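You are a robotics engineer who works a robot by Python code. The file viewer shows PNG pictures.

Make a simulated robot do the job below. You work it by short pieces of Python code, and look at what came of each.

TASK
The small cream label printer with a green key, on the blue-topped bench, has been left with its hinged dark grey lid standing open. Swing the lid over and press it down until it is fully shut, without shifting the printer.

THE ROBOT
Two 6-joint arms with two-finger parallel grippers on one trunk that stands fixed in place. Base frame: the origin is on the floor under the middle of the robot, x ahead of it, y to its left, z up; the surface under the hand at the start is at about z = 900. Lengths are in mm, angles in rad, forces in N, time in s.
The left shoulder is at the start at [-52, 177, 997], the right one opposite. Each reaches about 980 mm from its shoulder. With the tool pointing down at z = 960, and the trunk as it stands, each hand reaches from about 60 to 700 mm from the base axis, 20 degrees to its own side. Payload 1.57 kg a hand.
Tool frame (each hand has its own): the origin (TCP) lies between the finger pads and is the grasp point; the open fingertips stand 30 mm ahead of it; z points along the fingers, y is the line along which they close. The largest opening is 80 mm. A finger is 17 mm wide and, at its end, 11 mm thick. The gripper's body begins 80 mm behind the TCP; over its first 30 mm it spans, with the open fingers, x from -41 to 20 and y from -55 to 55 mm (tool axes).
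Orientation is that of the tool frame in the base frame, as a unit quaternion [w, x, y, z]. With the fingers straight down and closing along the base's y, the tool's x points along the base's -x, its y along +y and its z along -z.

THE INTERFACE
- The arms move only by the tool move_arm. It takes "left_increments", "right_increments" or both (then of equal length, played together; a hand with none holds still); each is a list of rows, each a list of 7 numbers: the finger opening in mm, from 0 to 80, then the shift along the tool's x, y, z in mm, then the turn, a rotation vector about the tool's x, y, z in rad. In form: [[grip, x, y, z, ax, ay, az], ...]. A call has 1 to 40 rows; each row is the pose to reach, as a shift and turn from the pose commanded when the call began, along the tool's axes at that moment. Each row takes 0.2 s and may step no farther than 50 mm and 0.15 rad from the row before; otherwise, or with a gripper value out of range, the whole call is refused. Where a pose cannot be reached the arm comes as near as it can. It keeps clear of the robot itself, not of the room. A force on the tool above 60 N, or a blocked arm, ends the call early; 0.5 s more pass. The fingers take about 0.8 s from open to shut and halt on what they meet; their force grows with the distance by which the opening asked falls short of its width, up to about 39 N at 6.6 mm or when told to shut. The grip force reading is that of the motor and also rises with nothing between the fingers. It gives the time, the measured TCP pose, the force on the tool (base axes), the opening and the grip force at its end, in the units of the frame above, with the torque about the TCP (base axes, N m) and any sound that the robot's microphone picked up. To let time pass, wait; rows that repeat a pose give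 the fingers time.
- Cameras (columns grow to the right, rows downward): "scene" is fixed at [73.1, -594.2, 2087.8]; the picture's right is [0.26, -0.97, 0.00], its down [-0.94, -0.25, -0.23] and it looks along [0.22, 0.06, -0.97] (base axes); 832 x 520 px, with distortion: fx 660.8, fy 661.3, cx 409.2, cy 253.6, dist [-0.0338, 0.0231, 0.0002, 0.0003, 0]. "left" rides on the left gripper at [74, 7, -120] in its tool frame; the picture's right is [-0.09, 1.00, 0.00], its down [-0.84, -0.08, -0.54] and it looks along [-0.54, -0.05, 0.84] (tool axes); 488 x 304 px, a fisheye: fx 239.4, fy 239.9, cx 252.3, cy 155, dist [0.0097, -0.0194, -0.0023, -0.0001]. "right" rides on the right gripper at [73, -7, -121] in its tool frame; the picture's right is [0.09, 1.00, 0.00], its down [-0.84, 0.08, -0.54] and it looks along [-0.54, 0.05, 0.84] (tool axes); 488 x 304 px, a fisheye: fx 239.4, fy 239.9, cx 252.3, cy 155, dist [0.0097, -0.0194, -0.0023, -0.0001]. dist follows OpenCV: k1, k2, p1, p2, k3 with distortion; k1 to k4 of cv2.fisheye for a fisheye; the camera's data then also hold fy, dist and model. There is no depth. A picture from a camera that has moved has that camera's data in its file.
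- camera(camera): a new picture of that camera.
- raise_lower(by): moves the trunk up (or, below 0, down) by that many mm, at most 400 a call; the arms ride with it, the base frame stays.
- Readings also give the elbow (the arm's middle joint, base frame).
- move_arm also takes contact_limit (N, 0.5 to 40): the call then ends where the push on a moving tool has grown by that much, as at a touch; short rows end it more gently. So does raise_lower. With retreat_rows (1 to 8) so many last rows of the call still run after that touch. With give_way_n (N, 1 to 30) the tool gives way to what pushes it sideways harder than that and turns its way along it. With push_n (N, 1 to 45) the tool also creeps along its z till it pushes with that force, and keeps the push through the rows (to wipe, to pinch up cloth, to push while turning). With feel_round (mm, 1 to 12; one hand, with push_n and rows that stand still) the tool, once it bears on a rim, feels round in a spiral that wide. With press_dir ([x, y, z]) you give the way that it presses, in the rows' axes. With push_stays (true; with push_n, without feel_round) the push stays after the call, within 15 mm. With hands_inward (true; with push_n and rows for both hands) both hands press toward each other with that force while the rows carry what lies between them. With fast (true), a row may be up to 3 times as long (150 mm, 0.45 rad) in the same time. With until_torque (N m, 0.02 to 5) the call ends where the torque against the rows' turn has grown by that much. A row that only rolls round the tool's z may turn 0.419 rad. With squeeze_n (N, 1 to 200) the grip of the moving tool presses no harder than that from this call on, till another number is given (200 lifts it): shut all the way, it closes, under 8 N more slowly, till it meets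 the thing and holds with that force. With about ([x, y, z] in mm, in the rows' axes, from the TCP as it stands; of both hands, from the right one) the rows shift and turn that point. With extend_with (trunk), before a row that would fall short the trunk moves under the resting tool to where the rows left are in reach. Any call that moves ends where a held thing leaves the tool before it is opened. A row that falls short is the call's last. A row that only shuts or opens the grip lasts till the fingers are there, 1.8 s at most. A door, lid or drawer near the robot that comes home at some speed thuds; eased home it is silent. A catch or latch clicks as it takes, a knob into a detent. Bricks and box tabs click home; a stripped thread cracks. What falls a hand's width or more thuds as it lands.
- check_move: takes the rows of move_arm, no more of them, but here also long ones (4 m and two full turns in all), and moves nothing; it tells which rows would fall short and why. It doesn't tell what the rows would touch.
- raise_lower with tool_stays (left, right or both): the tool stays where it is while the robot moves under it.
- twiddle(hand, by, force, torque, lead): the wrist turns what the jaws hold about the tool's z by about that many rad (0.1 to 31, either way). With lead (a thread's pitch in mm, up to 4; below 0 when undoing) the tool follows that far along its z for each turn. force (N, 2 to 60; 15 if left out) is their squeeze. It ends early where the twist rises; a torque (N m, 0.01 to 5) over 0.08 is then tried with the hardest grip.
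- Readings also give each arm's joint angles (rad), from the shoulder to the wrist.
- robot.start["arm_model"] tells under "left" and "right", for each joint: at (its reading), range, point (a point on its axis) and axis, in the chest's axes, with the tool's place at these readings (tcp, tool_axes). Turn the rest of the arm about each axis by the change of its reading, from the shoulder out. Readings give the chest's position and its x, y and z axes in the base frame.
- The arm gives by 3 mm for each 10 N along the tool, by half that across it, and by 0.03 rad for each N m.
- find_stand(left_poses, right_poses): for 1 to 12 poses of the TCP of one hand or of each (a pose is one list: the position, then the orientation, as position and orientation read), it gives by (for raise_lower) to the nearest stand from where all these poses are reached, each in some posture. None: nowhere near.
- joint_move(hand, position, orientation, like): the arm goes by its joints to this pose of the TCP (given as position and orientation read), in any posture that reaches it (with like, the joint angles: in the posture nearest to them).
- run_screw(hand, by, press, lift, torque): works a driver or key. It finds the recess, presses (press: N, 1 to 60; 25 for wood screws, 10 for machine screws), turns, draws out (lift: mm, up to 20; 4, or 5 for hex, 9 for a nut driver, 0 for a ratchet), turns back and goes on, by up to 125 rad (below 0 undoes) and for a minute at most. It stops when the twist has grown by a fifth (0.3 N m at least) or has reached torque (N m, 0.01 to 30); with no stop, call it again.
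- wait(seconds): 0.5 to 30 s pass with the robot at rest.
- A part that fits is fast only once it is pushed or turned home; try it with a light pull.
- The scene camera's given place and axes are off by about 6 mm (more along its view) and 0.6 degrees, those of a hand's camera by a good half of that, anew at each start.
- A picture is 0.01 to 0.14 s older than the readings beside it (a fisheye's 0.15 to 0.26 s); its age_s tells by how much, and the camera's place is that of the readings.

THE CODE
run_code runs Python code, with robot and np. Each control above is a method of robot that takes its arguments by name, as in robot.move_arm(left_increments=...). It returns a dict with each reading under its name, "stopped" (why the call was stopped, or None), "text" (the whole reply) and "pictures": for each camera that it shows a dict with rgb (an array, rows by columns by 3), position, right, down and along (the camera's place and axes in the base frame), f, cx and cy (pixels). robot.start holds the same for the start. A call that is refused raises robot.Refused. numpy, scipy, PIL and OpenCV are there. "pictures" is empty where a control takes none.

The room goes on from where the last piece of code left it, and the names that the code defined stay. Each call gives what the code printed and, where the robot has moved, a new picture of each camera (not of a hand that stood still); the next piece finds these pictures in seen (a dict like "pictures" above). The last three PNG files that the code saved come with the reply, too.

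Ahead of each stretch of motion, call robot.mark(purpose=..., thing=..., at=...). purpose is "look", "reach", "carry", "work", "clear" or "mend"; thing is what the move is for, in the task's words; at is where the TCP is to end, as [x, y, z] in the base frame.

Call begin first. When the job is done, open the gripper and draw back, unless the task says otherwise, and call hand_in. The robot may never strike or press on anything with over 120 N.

Request:
begin()

```text
The code runs in /workdir/runs/start0.
time: 0.0
left_position: [411.1, -38.7, 1245.3]
left_orientation: [0.0, 0.0, 1.0, -0.001]
left_wrist_force: [-0.2, -0.1, -0.2]
left_torque: [0.0, -0.02, 0.04]
left_finger_gap: 80.2
left_finger_force: 0.0
left_joint angles: [-0.499, 0.316, 0.0, 0.876, -0.066, 1.449, 0.504]
left_elbow: [85.3, 125.4, 1306.3]
right_position: [59.7, -516.5, 1276.9]
right_orientation: [0.0, 0.0, 1.0, -0.001]
right_wrist_force: [-0.5, -0.5, -0.4]
right_torque: [0.01, 0.01, 0.01]
right_finger_gap: 80.1
right_finger_force: 0.0
right_joint angles: [1.447, -0.077, 0.0, 1.011, 0.14, 1.552, -1.449]
right_elbow: [-4.6, -153.3, 1336.2]
trunk travel left (down, up): [-279.0, 49.0]
chest position: [-82.4, -0.6, 1000.2]
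chest axes: [[0.9904, -0.0002, -0.1385], [0.0002, 1.0, 0.0], [0.1385, 0.0, 0.9904]]
at 0 s; pictures: scene, right, left
```

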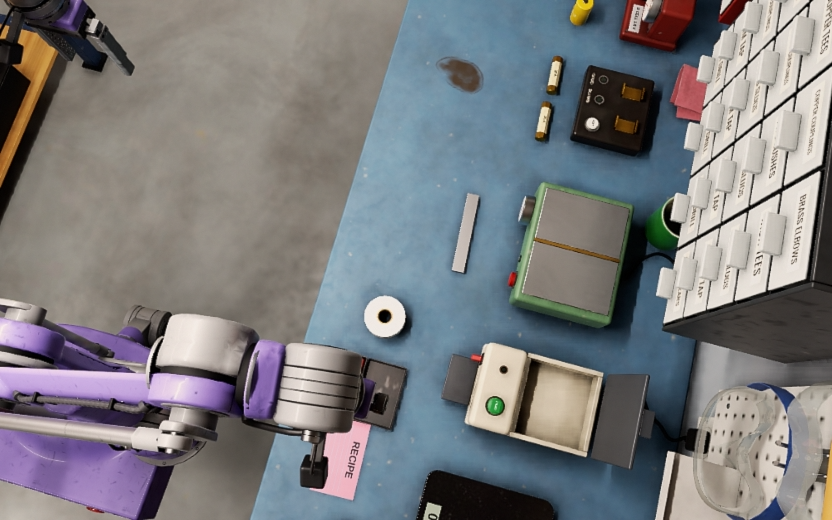

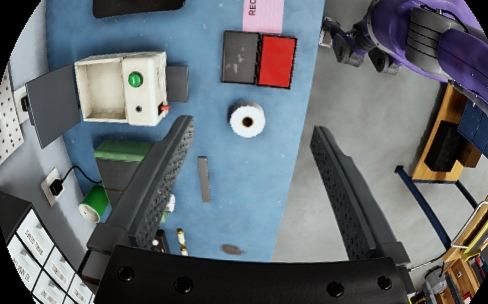

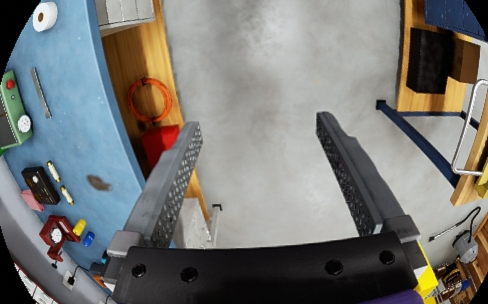

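```python
from PIL import Image
import cv2
st=robot.start
print(st.keys())
for k,p in st['pictures'].items():
    print(k,{a:b for a,b in p.items() if a!='rgb'})
print(st['arm_model'])
S=st['pictures']['scene']; R=st['pictures']['right']
Image.fromarray(S['rgb']).crop((420,310,720,510)).resize((1500,1000),Image.LANCZOS).save('a.png')
Image.fromarray(R['rgb']).crop((0,20,220,180)).resize((1540,1120),Image.LANCZOS).save('b.png')
Image.fromarray(S['rgb']).resize((1664,1040),Image.LANCZOS).save('c.png')
```

```text
dict_keys(['stopped', 'text', 'time', 'left_position', 'left_orientation', 'left_wrist_force', 'left_torque', 'left_finger_gap', 'left_finger_force', 'left_joint angles', 'left_elbow', 'right_position', 'right_orientation', 'right_wrist_force', 'right_torque', 'right_finger_gap', 'right_finger_force', 'right_joint angles', 'right_elbow', 'trunk travel left (down, up)', 'chest position', 'chest axes', 'pictures', 'arm_model'])
scene {'position': array([  73.1, -594.2, 2087.8]), 'right': array([ 0.2562, -0.9666,  0.    ]), 'down': array([-0.9408, -0.2494, -0.2294]), 'along': array([ 0.2218,  0.0588, -0.9733]), 'f': 660.8, 'cx': 409.2, 'cy': 253.6, 'fy': 661.3, 'dist': array([-0.0338,  0.0231,  0.0002,  0.0003,  0.    ]), 'model': 'radial', 'age_s': 0.073}
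right {'position': array([ -11. , -521.7, 1395.3]), 'right': array([-0.0936,  0.9956, -0.0018]), 'down': array([0.8362, 0.0795, 0.5426]), 'along': array([ 0.5403,  0.0492, -0.84  ]), 'f': 239.4, 'cx': 252.3, 'cy': 155.0, 'fy': 239.9, 'dist': array([ 0.0097, -0.0194, -0.0023, -0.0001]), 'model': 'fisheye', 'age_s': 0.209}
left {'position': array([ 338.6,  -33.2, 1367.1]), 'right': array([0.0931, 0.9956, 0.001 ]), 'down': array([ 0.8365, -0.0787,  0.5422]), 'along': array([ 0.54  , -0.0497, -0.8402]), 'f': 239.4, 'cx': 252.3, 'cy': 155.0, 'fy': 239.9, 'dist': array([ 0.0097, -0.0194, -0.0023, -0.0001]), 'model': 'fisheye', 'age_s': 0.231}
{'left': {'at': [-0.50004, 0.3166, 0.0, 0.87598, -0.06702, 1.44897, 0.50388], 'range': [[-2.25147, 2.25147], [-0.90757, 1.46608], [0.0, 0.0], [0.48869, 2.9147], [-2.86234, 2.86234], [-2.00713, 2.00713], [-3.00197, 3.00197]], 'point': [[30.0, 176.6, -161.9], [30.0, 176.6, 0.0], [58.1, 161.2, 97.8], [123.8, 125.3, 326.1], [337.3, 8.7, 529.0], [425.1, -39.2, 529.0], [434.1, -39.2, 464.6]], 'axis': [[0.0, 0.0, 1.0], [0.0, 0.0, 0.0], [0.0, 0.0, 0.0], [0.0, 0.0, 0.0], [-0.8776, 0.4794, 0.0], [0.4783, 0.8756, 0.0669], [-0.1385, 0.0, 0.9904]], 'slides': [False, False, False, False, False, False, False], 'tcp': [455.6, -39.2, 311.1], 'tool_axes': [[-0.9904, 0.0002, -0.1385], [0.0002, 1.0, 0.0], [0.1385, 0.0, -0.9904]]}, 'right': {'at': [1.44653, -0.07645, 0.0, 1.01089, 0.13893, 1.55142, -1.44793], 'range': [[-2.25147, 2.25147], [-0.90757, 1.46608], [0.0, 0.0], [0.48869, 2.9147], [-2.86234, 2.86234], [-2.00713, 2.00713], [-3.00197, 3.00197]], 'point': [[30.0, -176.6, -161.9], [30.0, -176.6, 0.0], [29.0, -168.8, 102.7], [26.8, -150.5, 342.2], [60.0, -416.9, 510.5], [72.4, -516.1, 510.5], [81.5, -516.2, 446.1]], 'axis': [[0.0, 0.0, -1.0], [0.0, 0.0,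 0.0], [0.0, 0.0, 0.0], [0.0, 0.0, 0.0], [0.124, -0.9923, 0.0], [0.9827, 0.1228, 0.1385], [0.1398, -0.002, -0.9902]], 'slides': [False, False, False, False, False, False, False], 'tcp': [103.2, -516.5, 292.6], 'tool_axes': [[-0.9902, -0.0003, -0.1398], [0.0, 1.0, -0.002], [0.1398, -0.002, -0.9902]]}}
at 0 s; pictures: a.png, b.png, c.png
```

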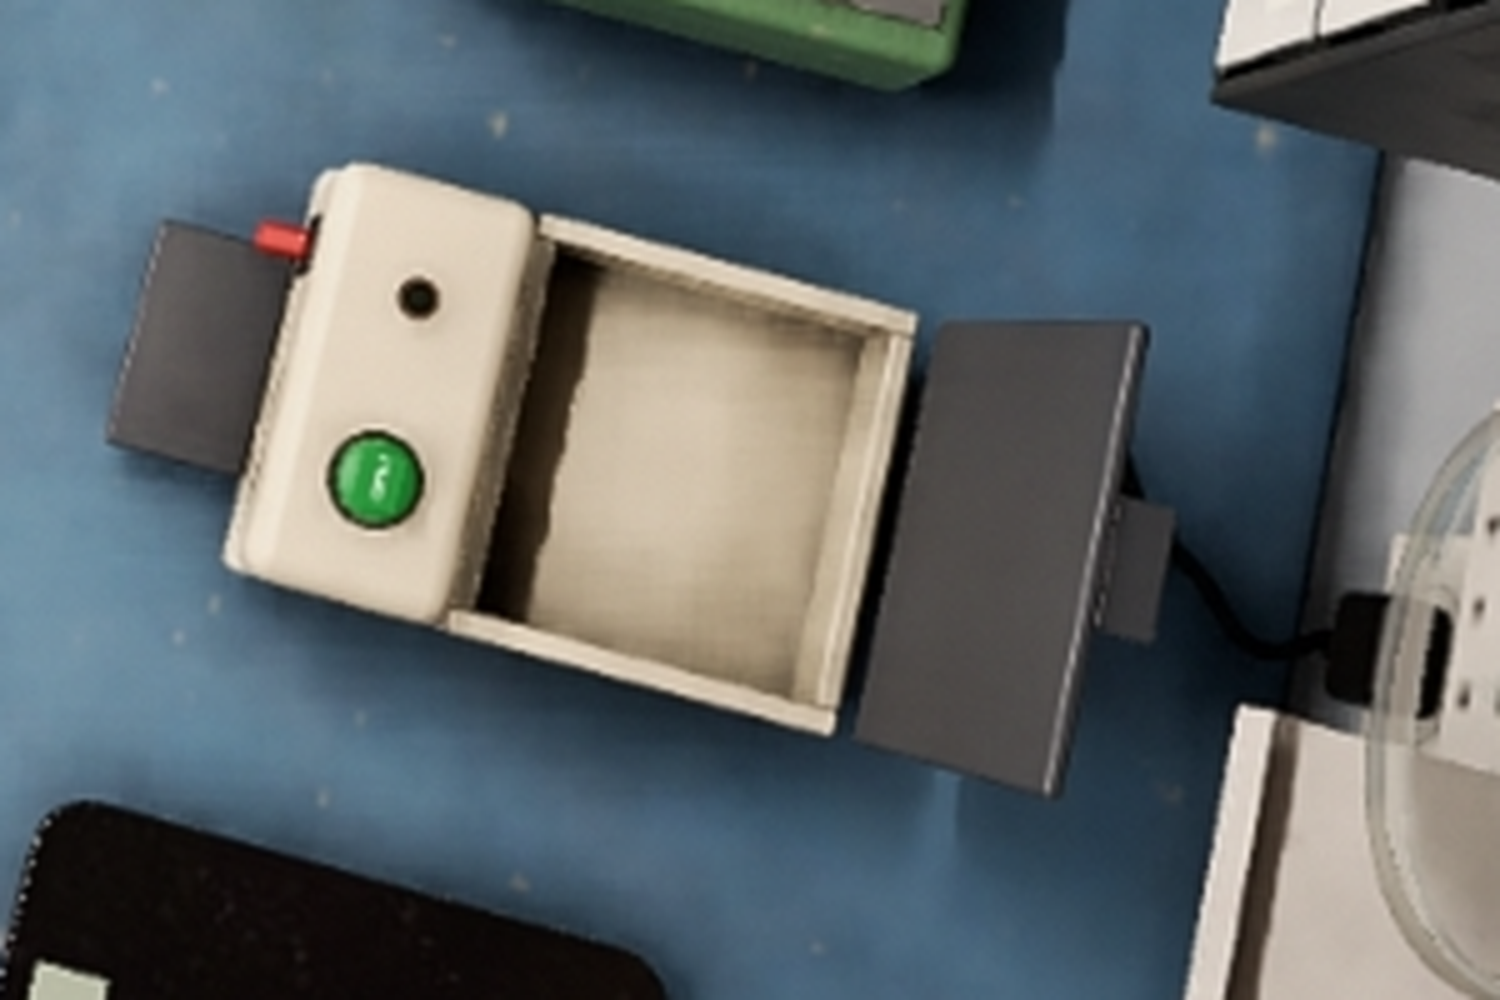

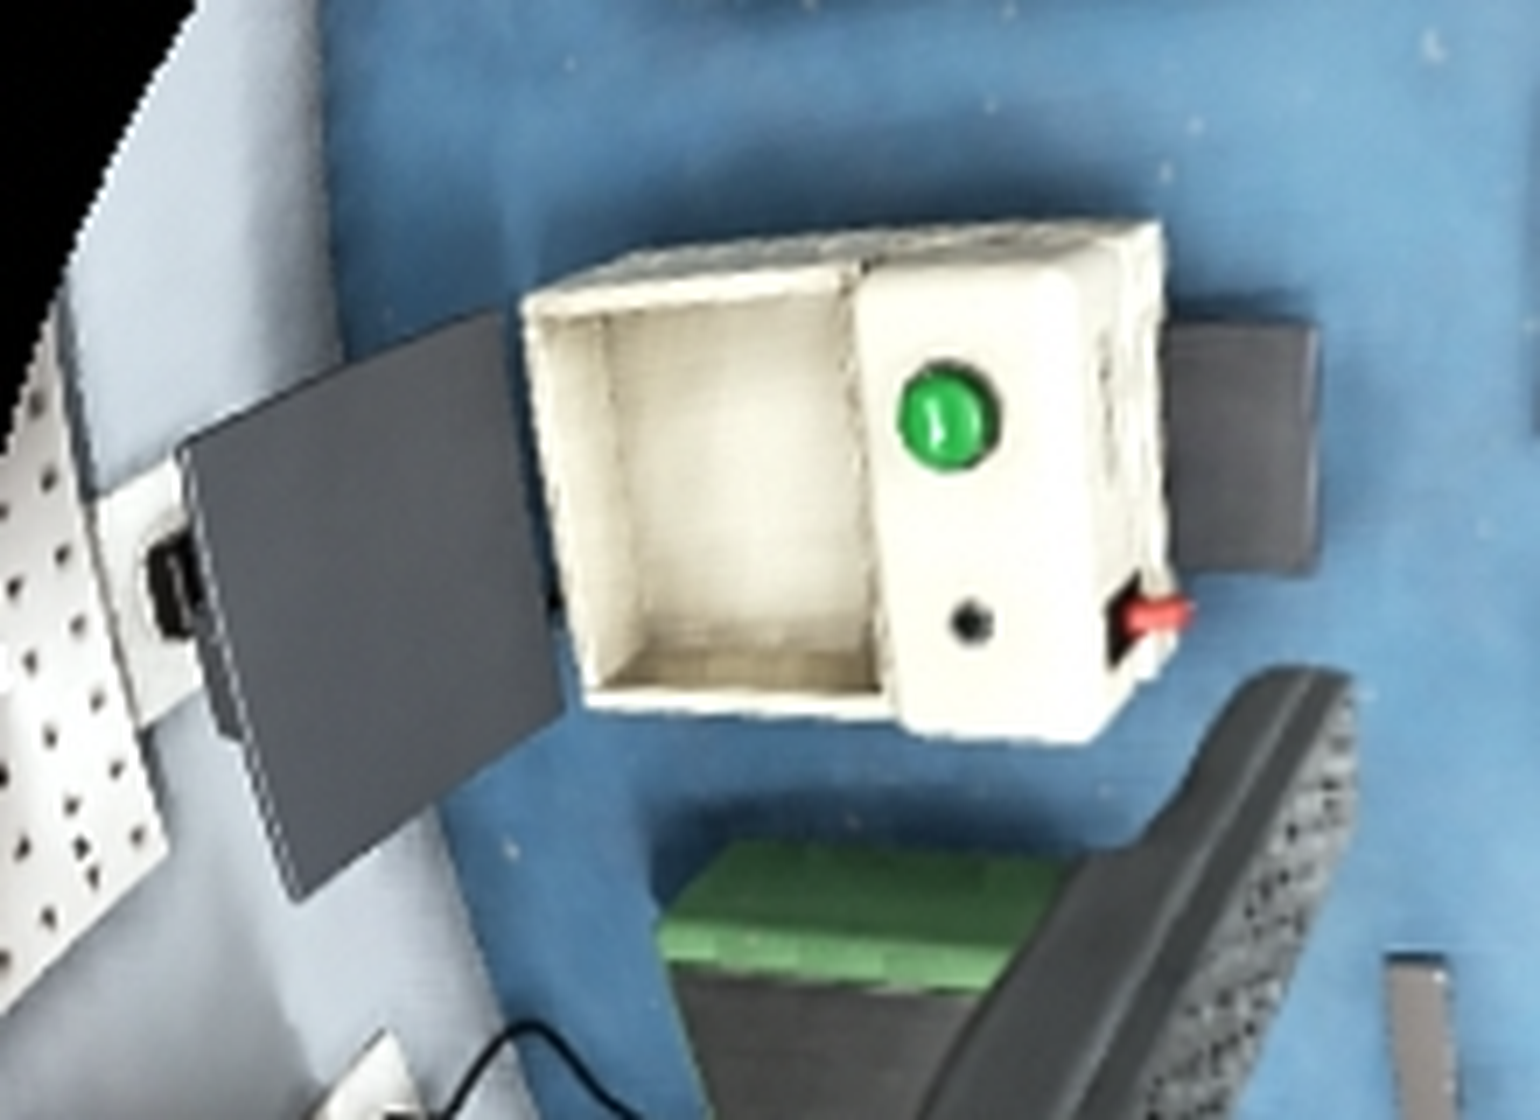

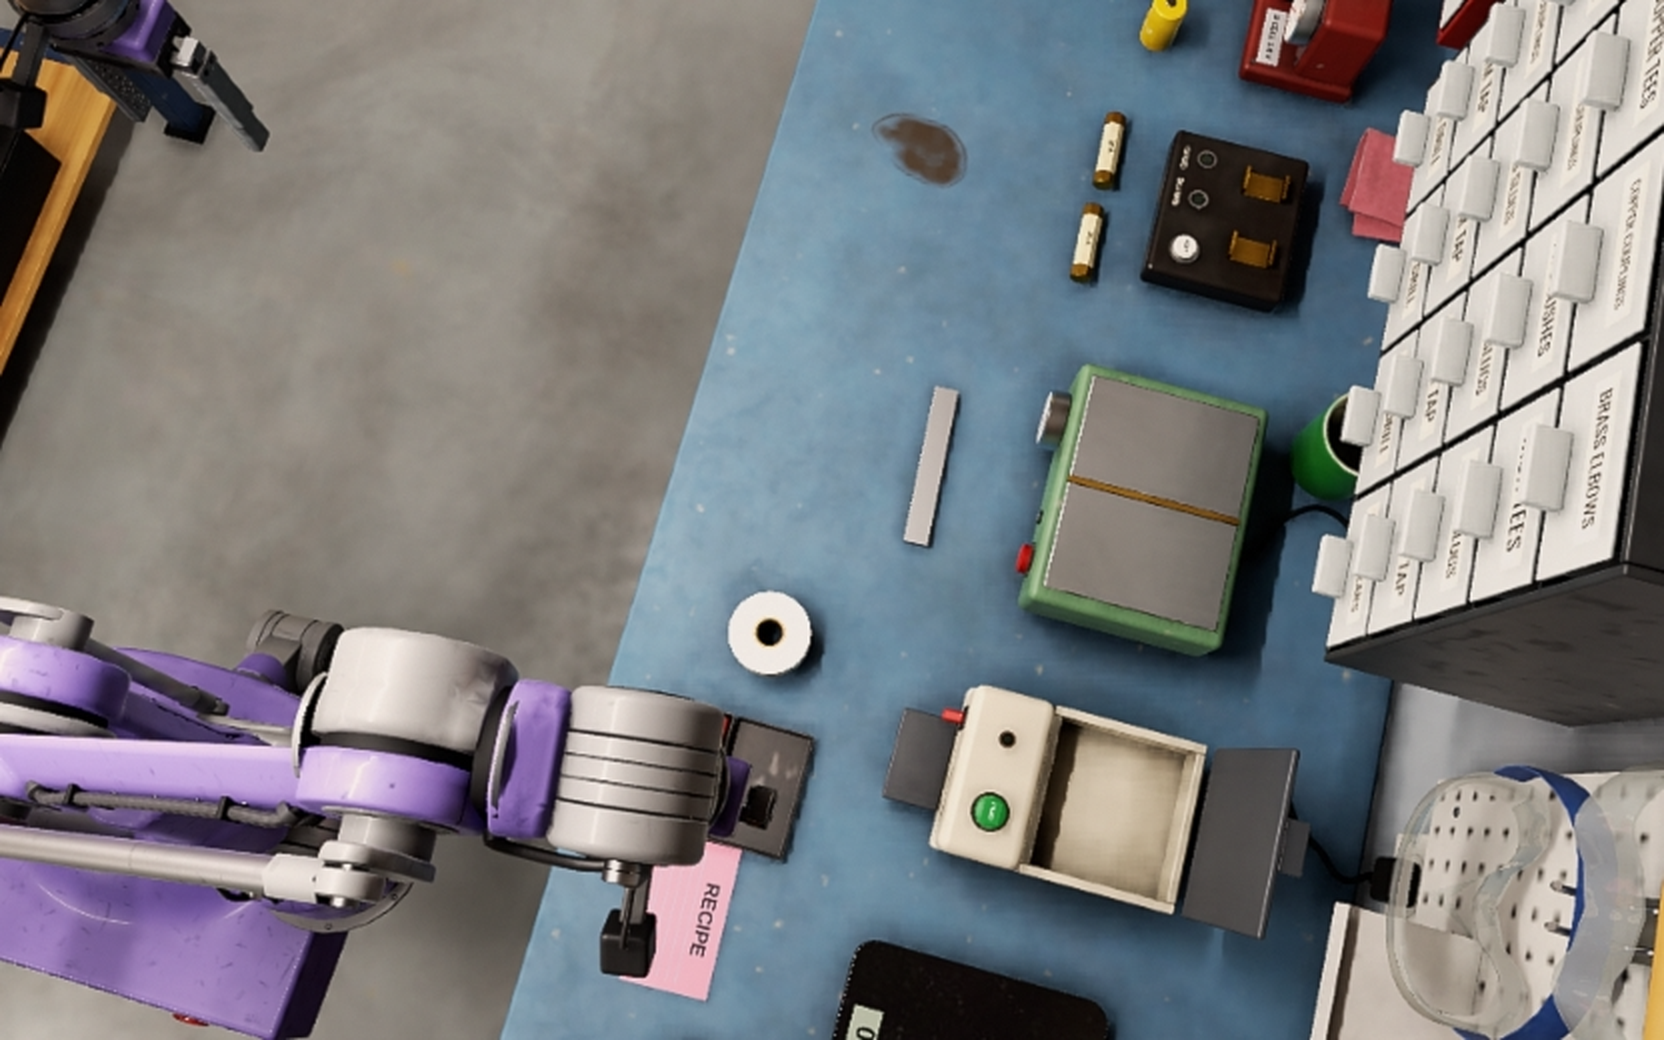

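```python
np.set_printoptions(precision=1,suppress=True)
def ray(P,u,v):
    K=np.array([[P['f'],0,P['cx']],[0,P['fy'],P['cy']],[0,0,1.]])
    pt=np.array([[[u,v]]],float)
    if P['model']=='fisheye': n=cv2.fisheye.undistortPoints(pt,K,np.array(P['dist'],float))[0,0]
    else: n=cv2.undistortPoints(pt,K,np.array(P['dist'],float))[0,0]
    d=n[0]*P['right']+n[1]*P['down']+P['along']
    return np.array(P['position'],float),d/np.linalg.norm(d)
def proj(P,X):
    X=np.atleast_2d(X)-P['position']
    c=np.stack([X@P['right'],X@P['down'],X@P['along']],1)
    K=np.array([[P['f'],0,P['cx']],[0,P['fy'],P['cy']],[0,0,1.]])
    if P['model']=='fisheye': r=cv2.fisheye.projectPoints(c[None],np.zeros(3),np.zeros(3),K,np.array(P['dist'],float))[0]
    else: r=cv2.projectPoints(c,np.zeros(3),np.zeros(3),K,np.array(P['dist'],float))[0]
    return r.reshape(-1,2)
def tri(*rays):
    A=np.zeros((3,3));b=np.zeros(3)
    for o,d in rays:
        M=np.eye(3)-np.outer(d,d);A+=M;b+=M@o
    X=np.linalg.solve(A,b)
    return X,[round(float(np.linalg.norm(np.cross(X-o,d))),1) for o,d in rays]
def onz(P,u,v,z):
    o,d=ray(P,u,v);return o+d*(z-o[2])/d[2]
sc=lambda u,v:(420+u/5-.5,310+v/5-.5)
rc=lambda u,v:(u/7-.5,20+v/7-.5)
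pts={'key':((376,479),(945,418)),'led':((418,297),(972,622)),'back-x':((834,733),(523,298)),'back+x':((917,315),(587,708)),
'lidtop-x':((1052,797),(186,447)),'lidtop+x':((1143,324),(300,902)),'lidbot-x':((855,738),(497,310)),'lidbot+x':((940,323),(565,712)),
'front-x':((447,630),(860,262)),'front+x':((541,215),(890,720)),'tray-x':((106,440),(1320,325)),'tray+x':((163,220),(1318,572)),'red':((256,236),(1192,612)),
'tab+x':((1175,508),(220,735))}
for k,(a,b) in pts.items():
    print(k,*tri(ray(S,*sc(*a)),ray(R,*rc(*b))))
print('roll',*tri(ray(S,384,315.7),ray(R,246.5,121)))
for n,(u,v) in {'wall1':(695,345),'wall2':(679,448)}.items(): print(n,onz(S,u,v,900))
```

```text
key [ 110.1 -730.1  985.7] [5.5, 5.5]
led [ 172.2 -731.4  978.2] [5.0, 5.0]
back-x [  70.  -893.8  969. ] [4.8, 4.8]
back+x [ 210.  -895.   968.3] [4.4, 4.4]
lidtop-x [  69.7 -923.6 1097. ] [3.2, 3.2]
lidtop+x [ 209.3 -926.4 1095. ] [3.4, 3.4]
lidbot-x [  70.6 -898.1  977.9] [4.3, 4.3]
lidbot+x [ 208.9 -901.4  973.4] [4.2, 4.2]
front-x [  69.4 -765.3  966.5] [5.3, 5.3]
front+x [ 208.9 -766.7  972.4] [6.3, 6.3]
tray-x [ 103.2 -646.1  895.3] [4.9, 4.9]
tray+x [ 184.3 -647.2  894.1] [4.5, 4.5]
red [ 183.2 -677.4  935.7] [4.2, 4.2]
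tab+x [ 158.3 -946.4 1091.5] [4.5, 4.5]
roll [ 220.8 -510.9  894.5] [3.4, 3.4]
wall1 [  312.4 -1062.5   900. ]
wall2 [  128.7 -1064.5   900. ]
at 0 s; pictures: none, as the robot has not moved
```

```python
from scipy.spatial.transform import Rotation as Rot, Slerp
def q2R(q): return Rot.from_quat([q[1],q[2],q[3],q[0]]).as_matrix()
def R2q(M):
    q=Rot.from_matrix(M).as_quat();return [float(q[3]),float(q[0]),float(q[1]),float(q[2])]
def tilt(deg):
    a=np.radians(deg);return np.array([[-1,0,0],[0,np.cos(a),-np.sin(a)],[0,-np.sin(a),-np.cos(a)]]).T
cp=np.array(st['right_position'],float);cR=q2R(st['right_orientation'])
def rows(poses,p0=None,R0=None):
    p0=cp if p0 is None else p0;R0=cR if R0 is None else R0
    return [[float(g)]+[float(v) for v in R0.T@(np.array(p)-p0)]+[float(v) for v in Rot.from_matrix(R0.T@M).as_rotvec()] for g,p,M in poses]
for a in (20,25,30,35,40):
    M=tilt(a);z=M[:,2]
    tips=[[97,-880,1160],[97,-955,1085],[97,-860,1085],[97,-790,975]]
    r=robot.check_move(right_increments=rows([(0,np.array(t)-30*z,M) for t in tips]))
    print(a,r['text'])
Image.fromarray(S['rgb']).crop((632,320,832,520)).resize((1200,1200),Image.LANCZOS).save('a.png')
Image.fromarray(R['rgb']).resize((1464,912),Image.LANCZOS).save('b.png')
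Image.fromarray(S['rgb']).crop((0,0,160,100)).resize((1280,800),Image.LANCZOS).save('c.png')
```

```text
20 right hand would fall short: row 1, 2 (row 1: the arm is stretched; short by 20.0 mm and 0.017 rad; another posture of the arm reaches the last pose; with extend_with the robot looks for a place from which the rows are in reach)
25 right hand would fall short: row 2 (row 2: the arm is stretched; short by 31.0 mm and 0.0 rad; another posture of the arm reaches the last pose; with extend_with the robot looks for a place from which the rows are in reach)
30 every row is in reach
35 every row is in reach
40 every row is in reach
at 0 s; pictures: scene, a.png, b.png, c.png
```

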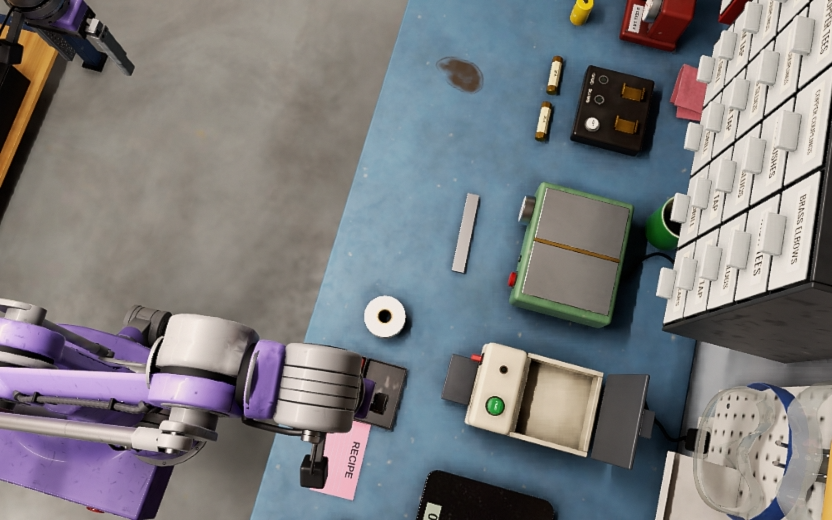

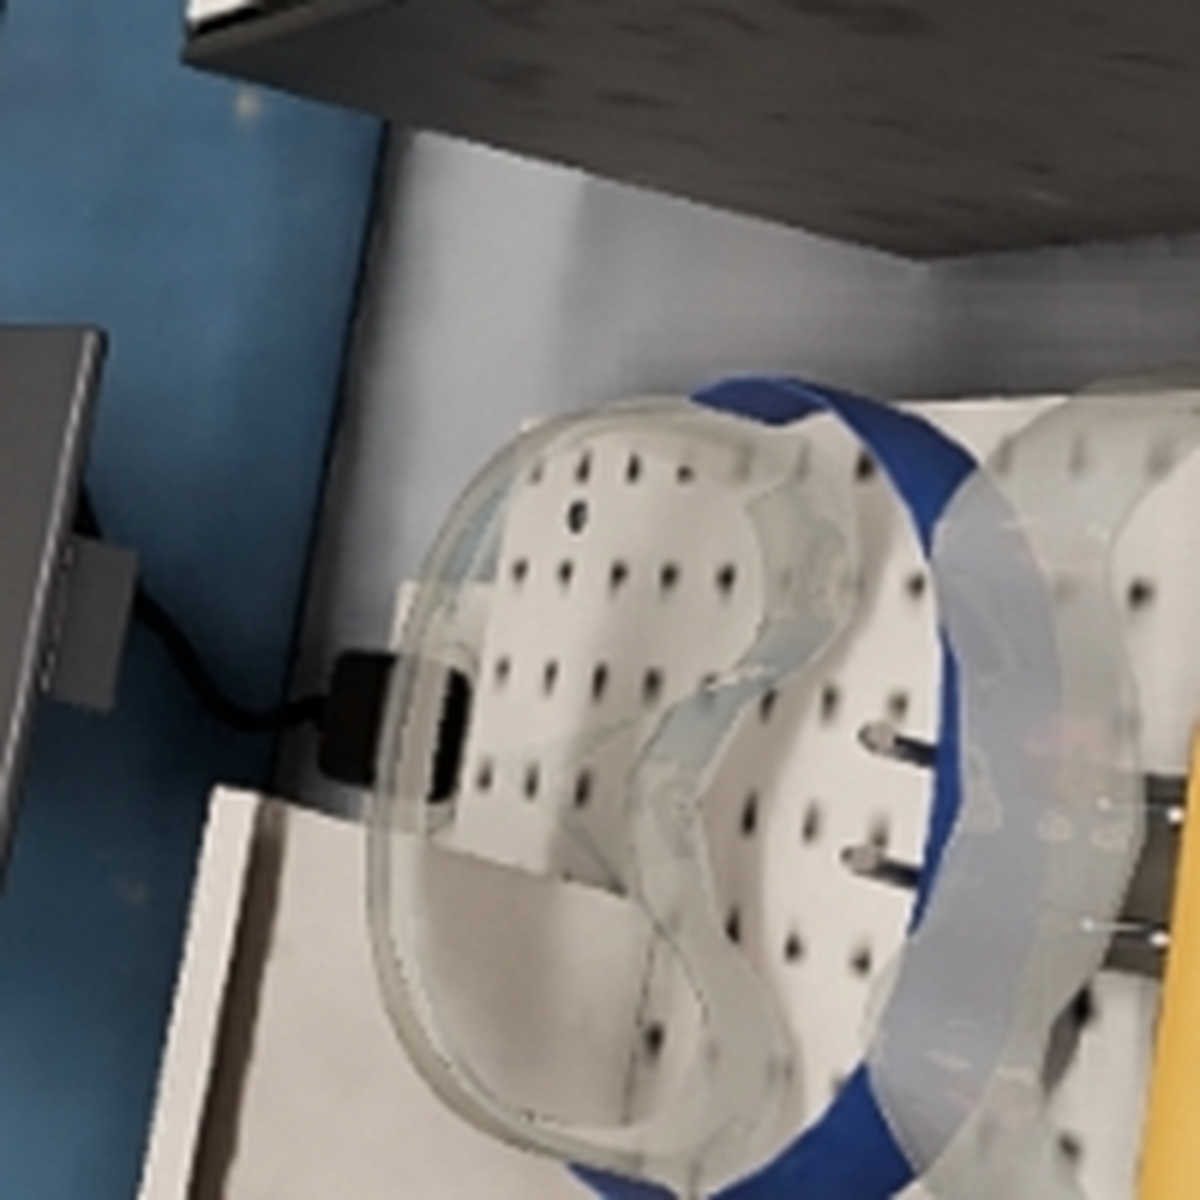

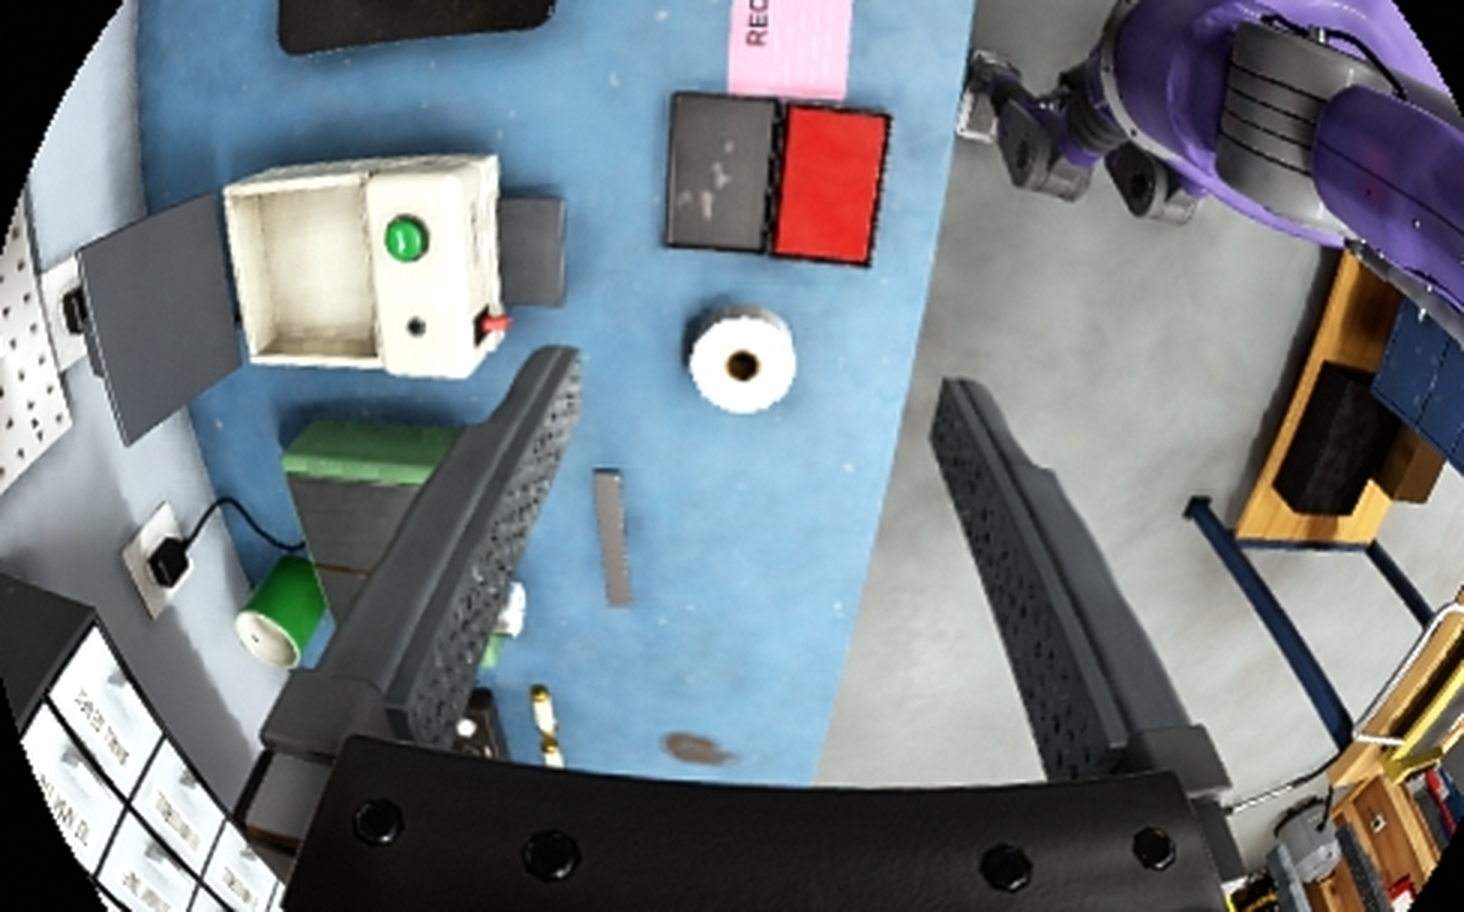

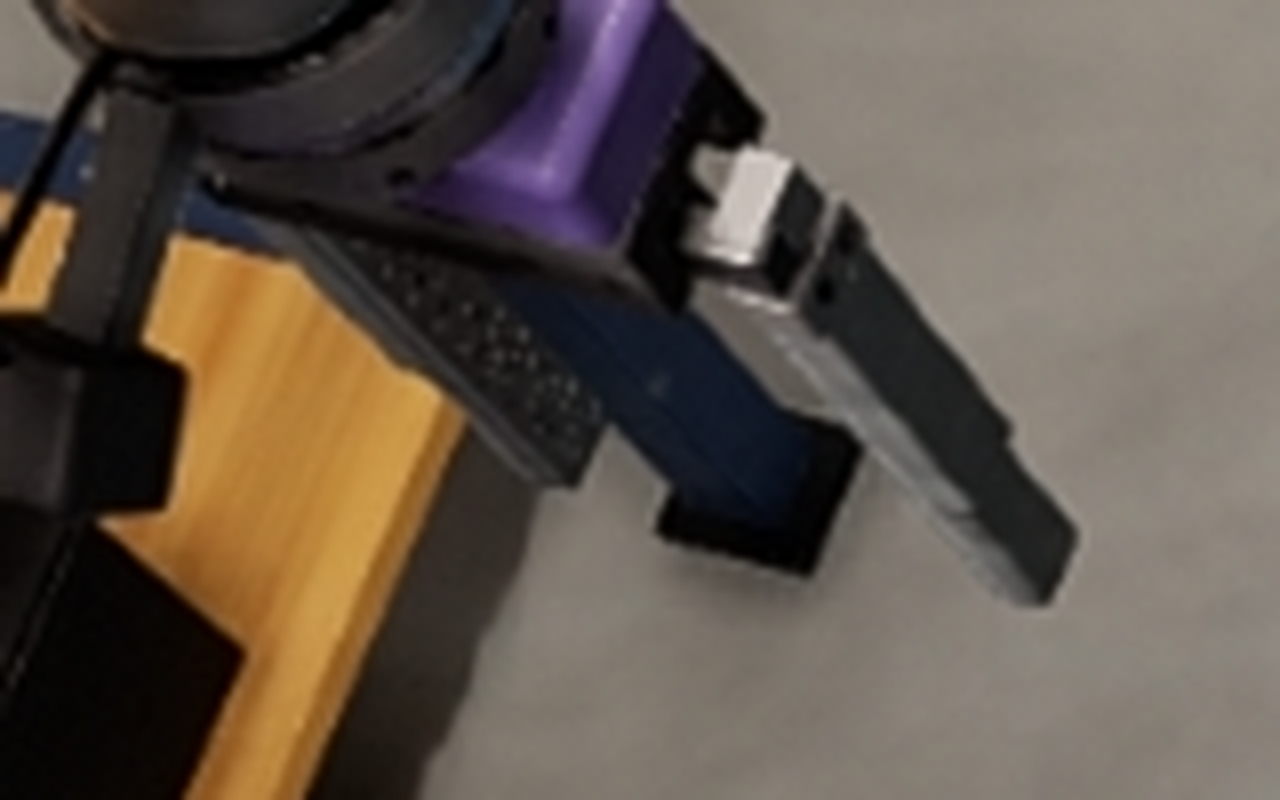

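```python
M=tilt(35);zt=M[:,2];yt=M[:,1]
def go(poses,**kw):
    global cp,cR
    r=robot.move_arm(right_increments=rows(poses),**kw)
    if r['stopped'] is None: cp=np.array(poses[-1][1],float);cR=poses[-1][2]
    else: cp=np.array(r['right_position'],float);cR=q2R(r['right_orientation'])
    print(r['text']);return r
goal=np.array([182,-850,1150.])-30*zt
N=14;sl=Slerp([0,1],Rot.from_matrix([cR,M]))
poses=[]
for i in range(1,N+1):
    t=i/N;s=t*t*(3-2*t)
    poses.append((max(0,80*(1-i/8)),cp+(goal-cp)*s,sl(s).as_matrix()))
print(robot.check_move(right_increments=rows(poses+[(0,np.array([185,-955,1085.])-30*zt,M),(0,np.array([185,-790,975.])-30*zt,M)]))['text'])
robot.mark(purpose="reach",thing="label printer's lid",at=[float(v) for v in goal])
r1=go(poses)
```

```text
every row is in reach
time: 3.2
left_position: [411.0, -38.8, 1245.3]
left_orientation: [0.0, 0.0, 1.0, -0.001]
left_wrist_force: [0.0, 0.0, 0.5]
left_torque: [0.0, 0.02, 0.04]
left_finger_gap: 80.2
left_finger_force: 0.1
left_joint angles: [-0.501, 0.316, 0.0, 0.876, -0.066, 1.449, 0.504]
left_elbow: [85.3, 125.4, 1306.3]
right_position: [184.2, -832.7, 1172.8]
right_orientation: [0.001, 0.003, 0.954, -0.301]
right_wrist_force: [-0.9, 0.9, -0.3]
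right_torque: [-0.04, 0.0, 0.01]
right_finger_gap: 0.0
right_finger_force: 27.1
right_joint angles: [1.236, 0.466, 0.0, 1.318, -0.098, 0.953, -1.157]
right_elbow: [36.1, -321.3, 1291.7]
right joints allow a turn about the tool's z of: [4.189, -1.745]
trunk travel left (down, up): [-279.0, 49.0]
chest position: [-82.4, -0.6, 1000.2]
chest axes: [[0.9904, 0.0, -0.1385], [0.0, 1.0, 0.0], [0.1385, 0.0, 0.9904]]
at 3 s; pictures: scene, right
```

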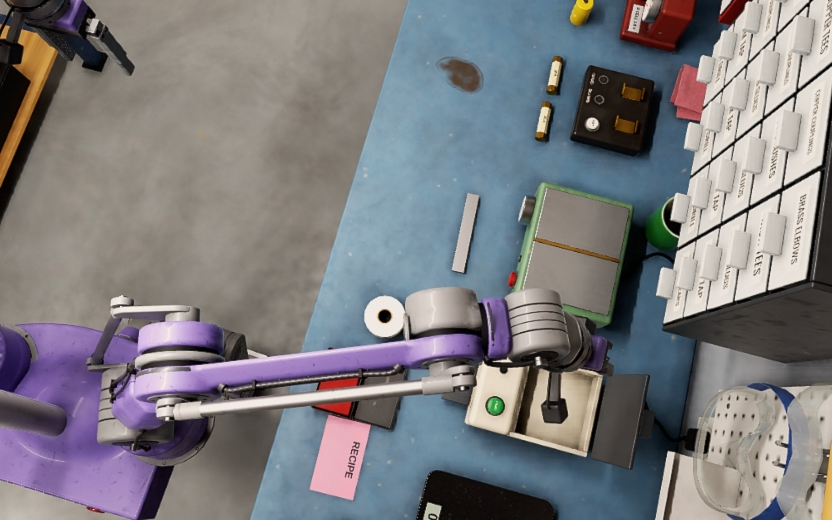

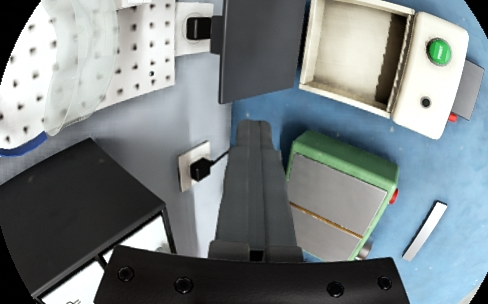

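```python
R1=seen['right'];S1=seen['scene']
print({a:b for a,b in R1.items() if a!='rgb'})
Image.fromarray(R1['rgb']).crop((190,0,488,160)).resize((1788,960),Image.LANCZOS).save('a.png')
Image.fromarray(R1['rgb']).crop((0,0,300,260)).resize((1500,1300),Image.LANCZOS).save('b.png')
Image.fromarray(S1['rgb']).crop((420,280,720,480)).resize((1500,1000),Image.LANCZOS).save('c.png')
p=np.array(r1['right_position']);Mm=q2R(r1['right_orientation'])
print(proj(R1,[p+Mm@np.array(v) for v in ([8.5,11,30],[8.5,-11,30],[8.5,0,30],[8.5,0,0])]))
```

```text
{'position': array([ 110.9, -767.6, 1274.5]), 'right': array([-0.1,  0.8, -0.6]), 'down': array([0.8, 0.4, 0.4]), 'along': array([ 0.5, -0.4, -0.7]), 'f': 239.4, 'cx': 252.3, 'cy': 155.0, 'fy': 239.9, 'dist': array([ 0., -0., -0., -0.]), 'model': 'fisheye', 'age_s': 0.194}
[[267.8 116.4]
 [235.7 113.6]
 [251.8 114.9]
 [251.6 135.8]]
at 3 s; pictures: a.png, b.png, c.png
```

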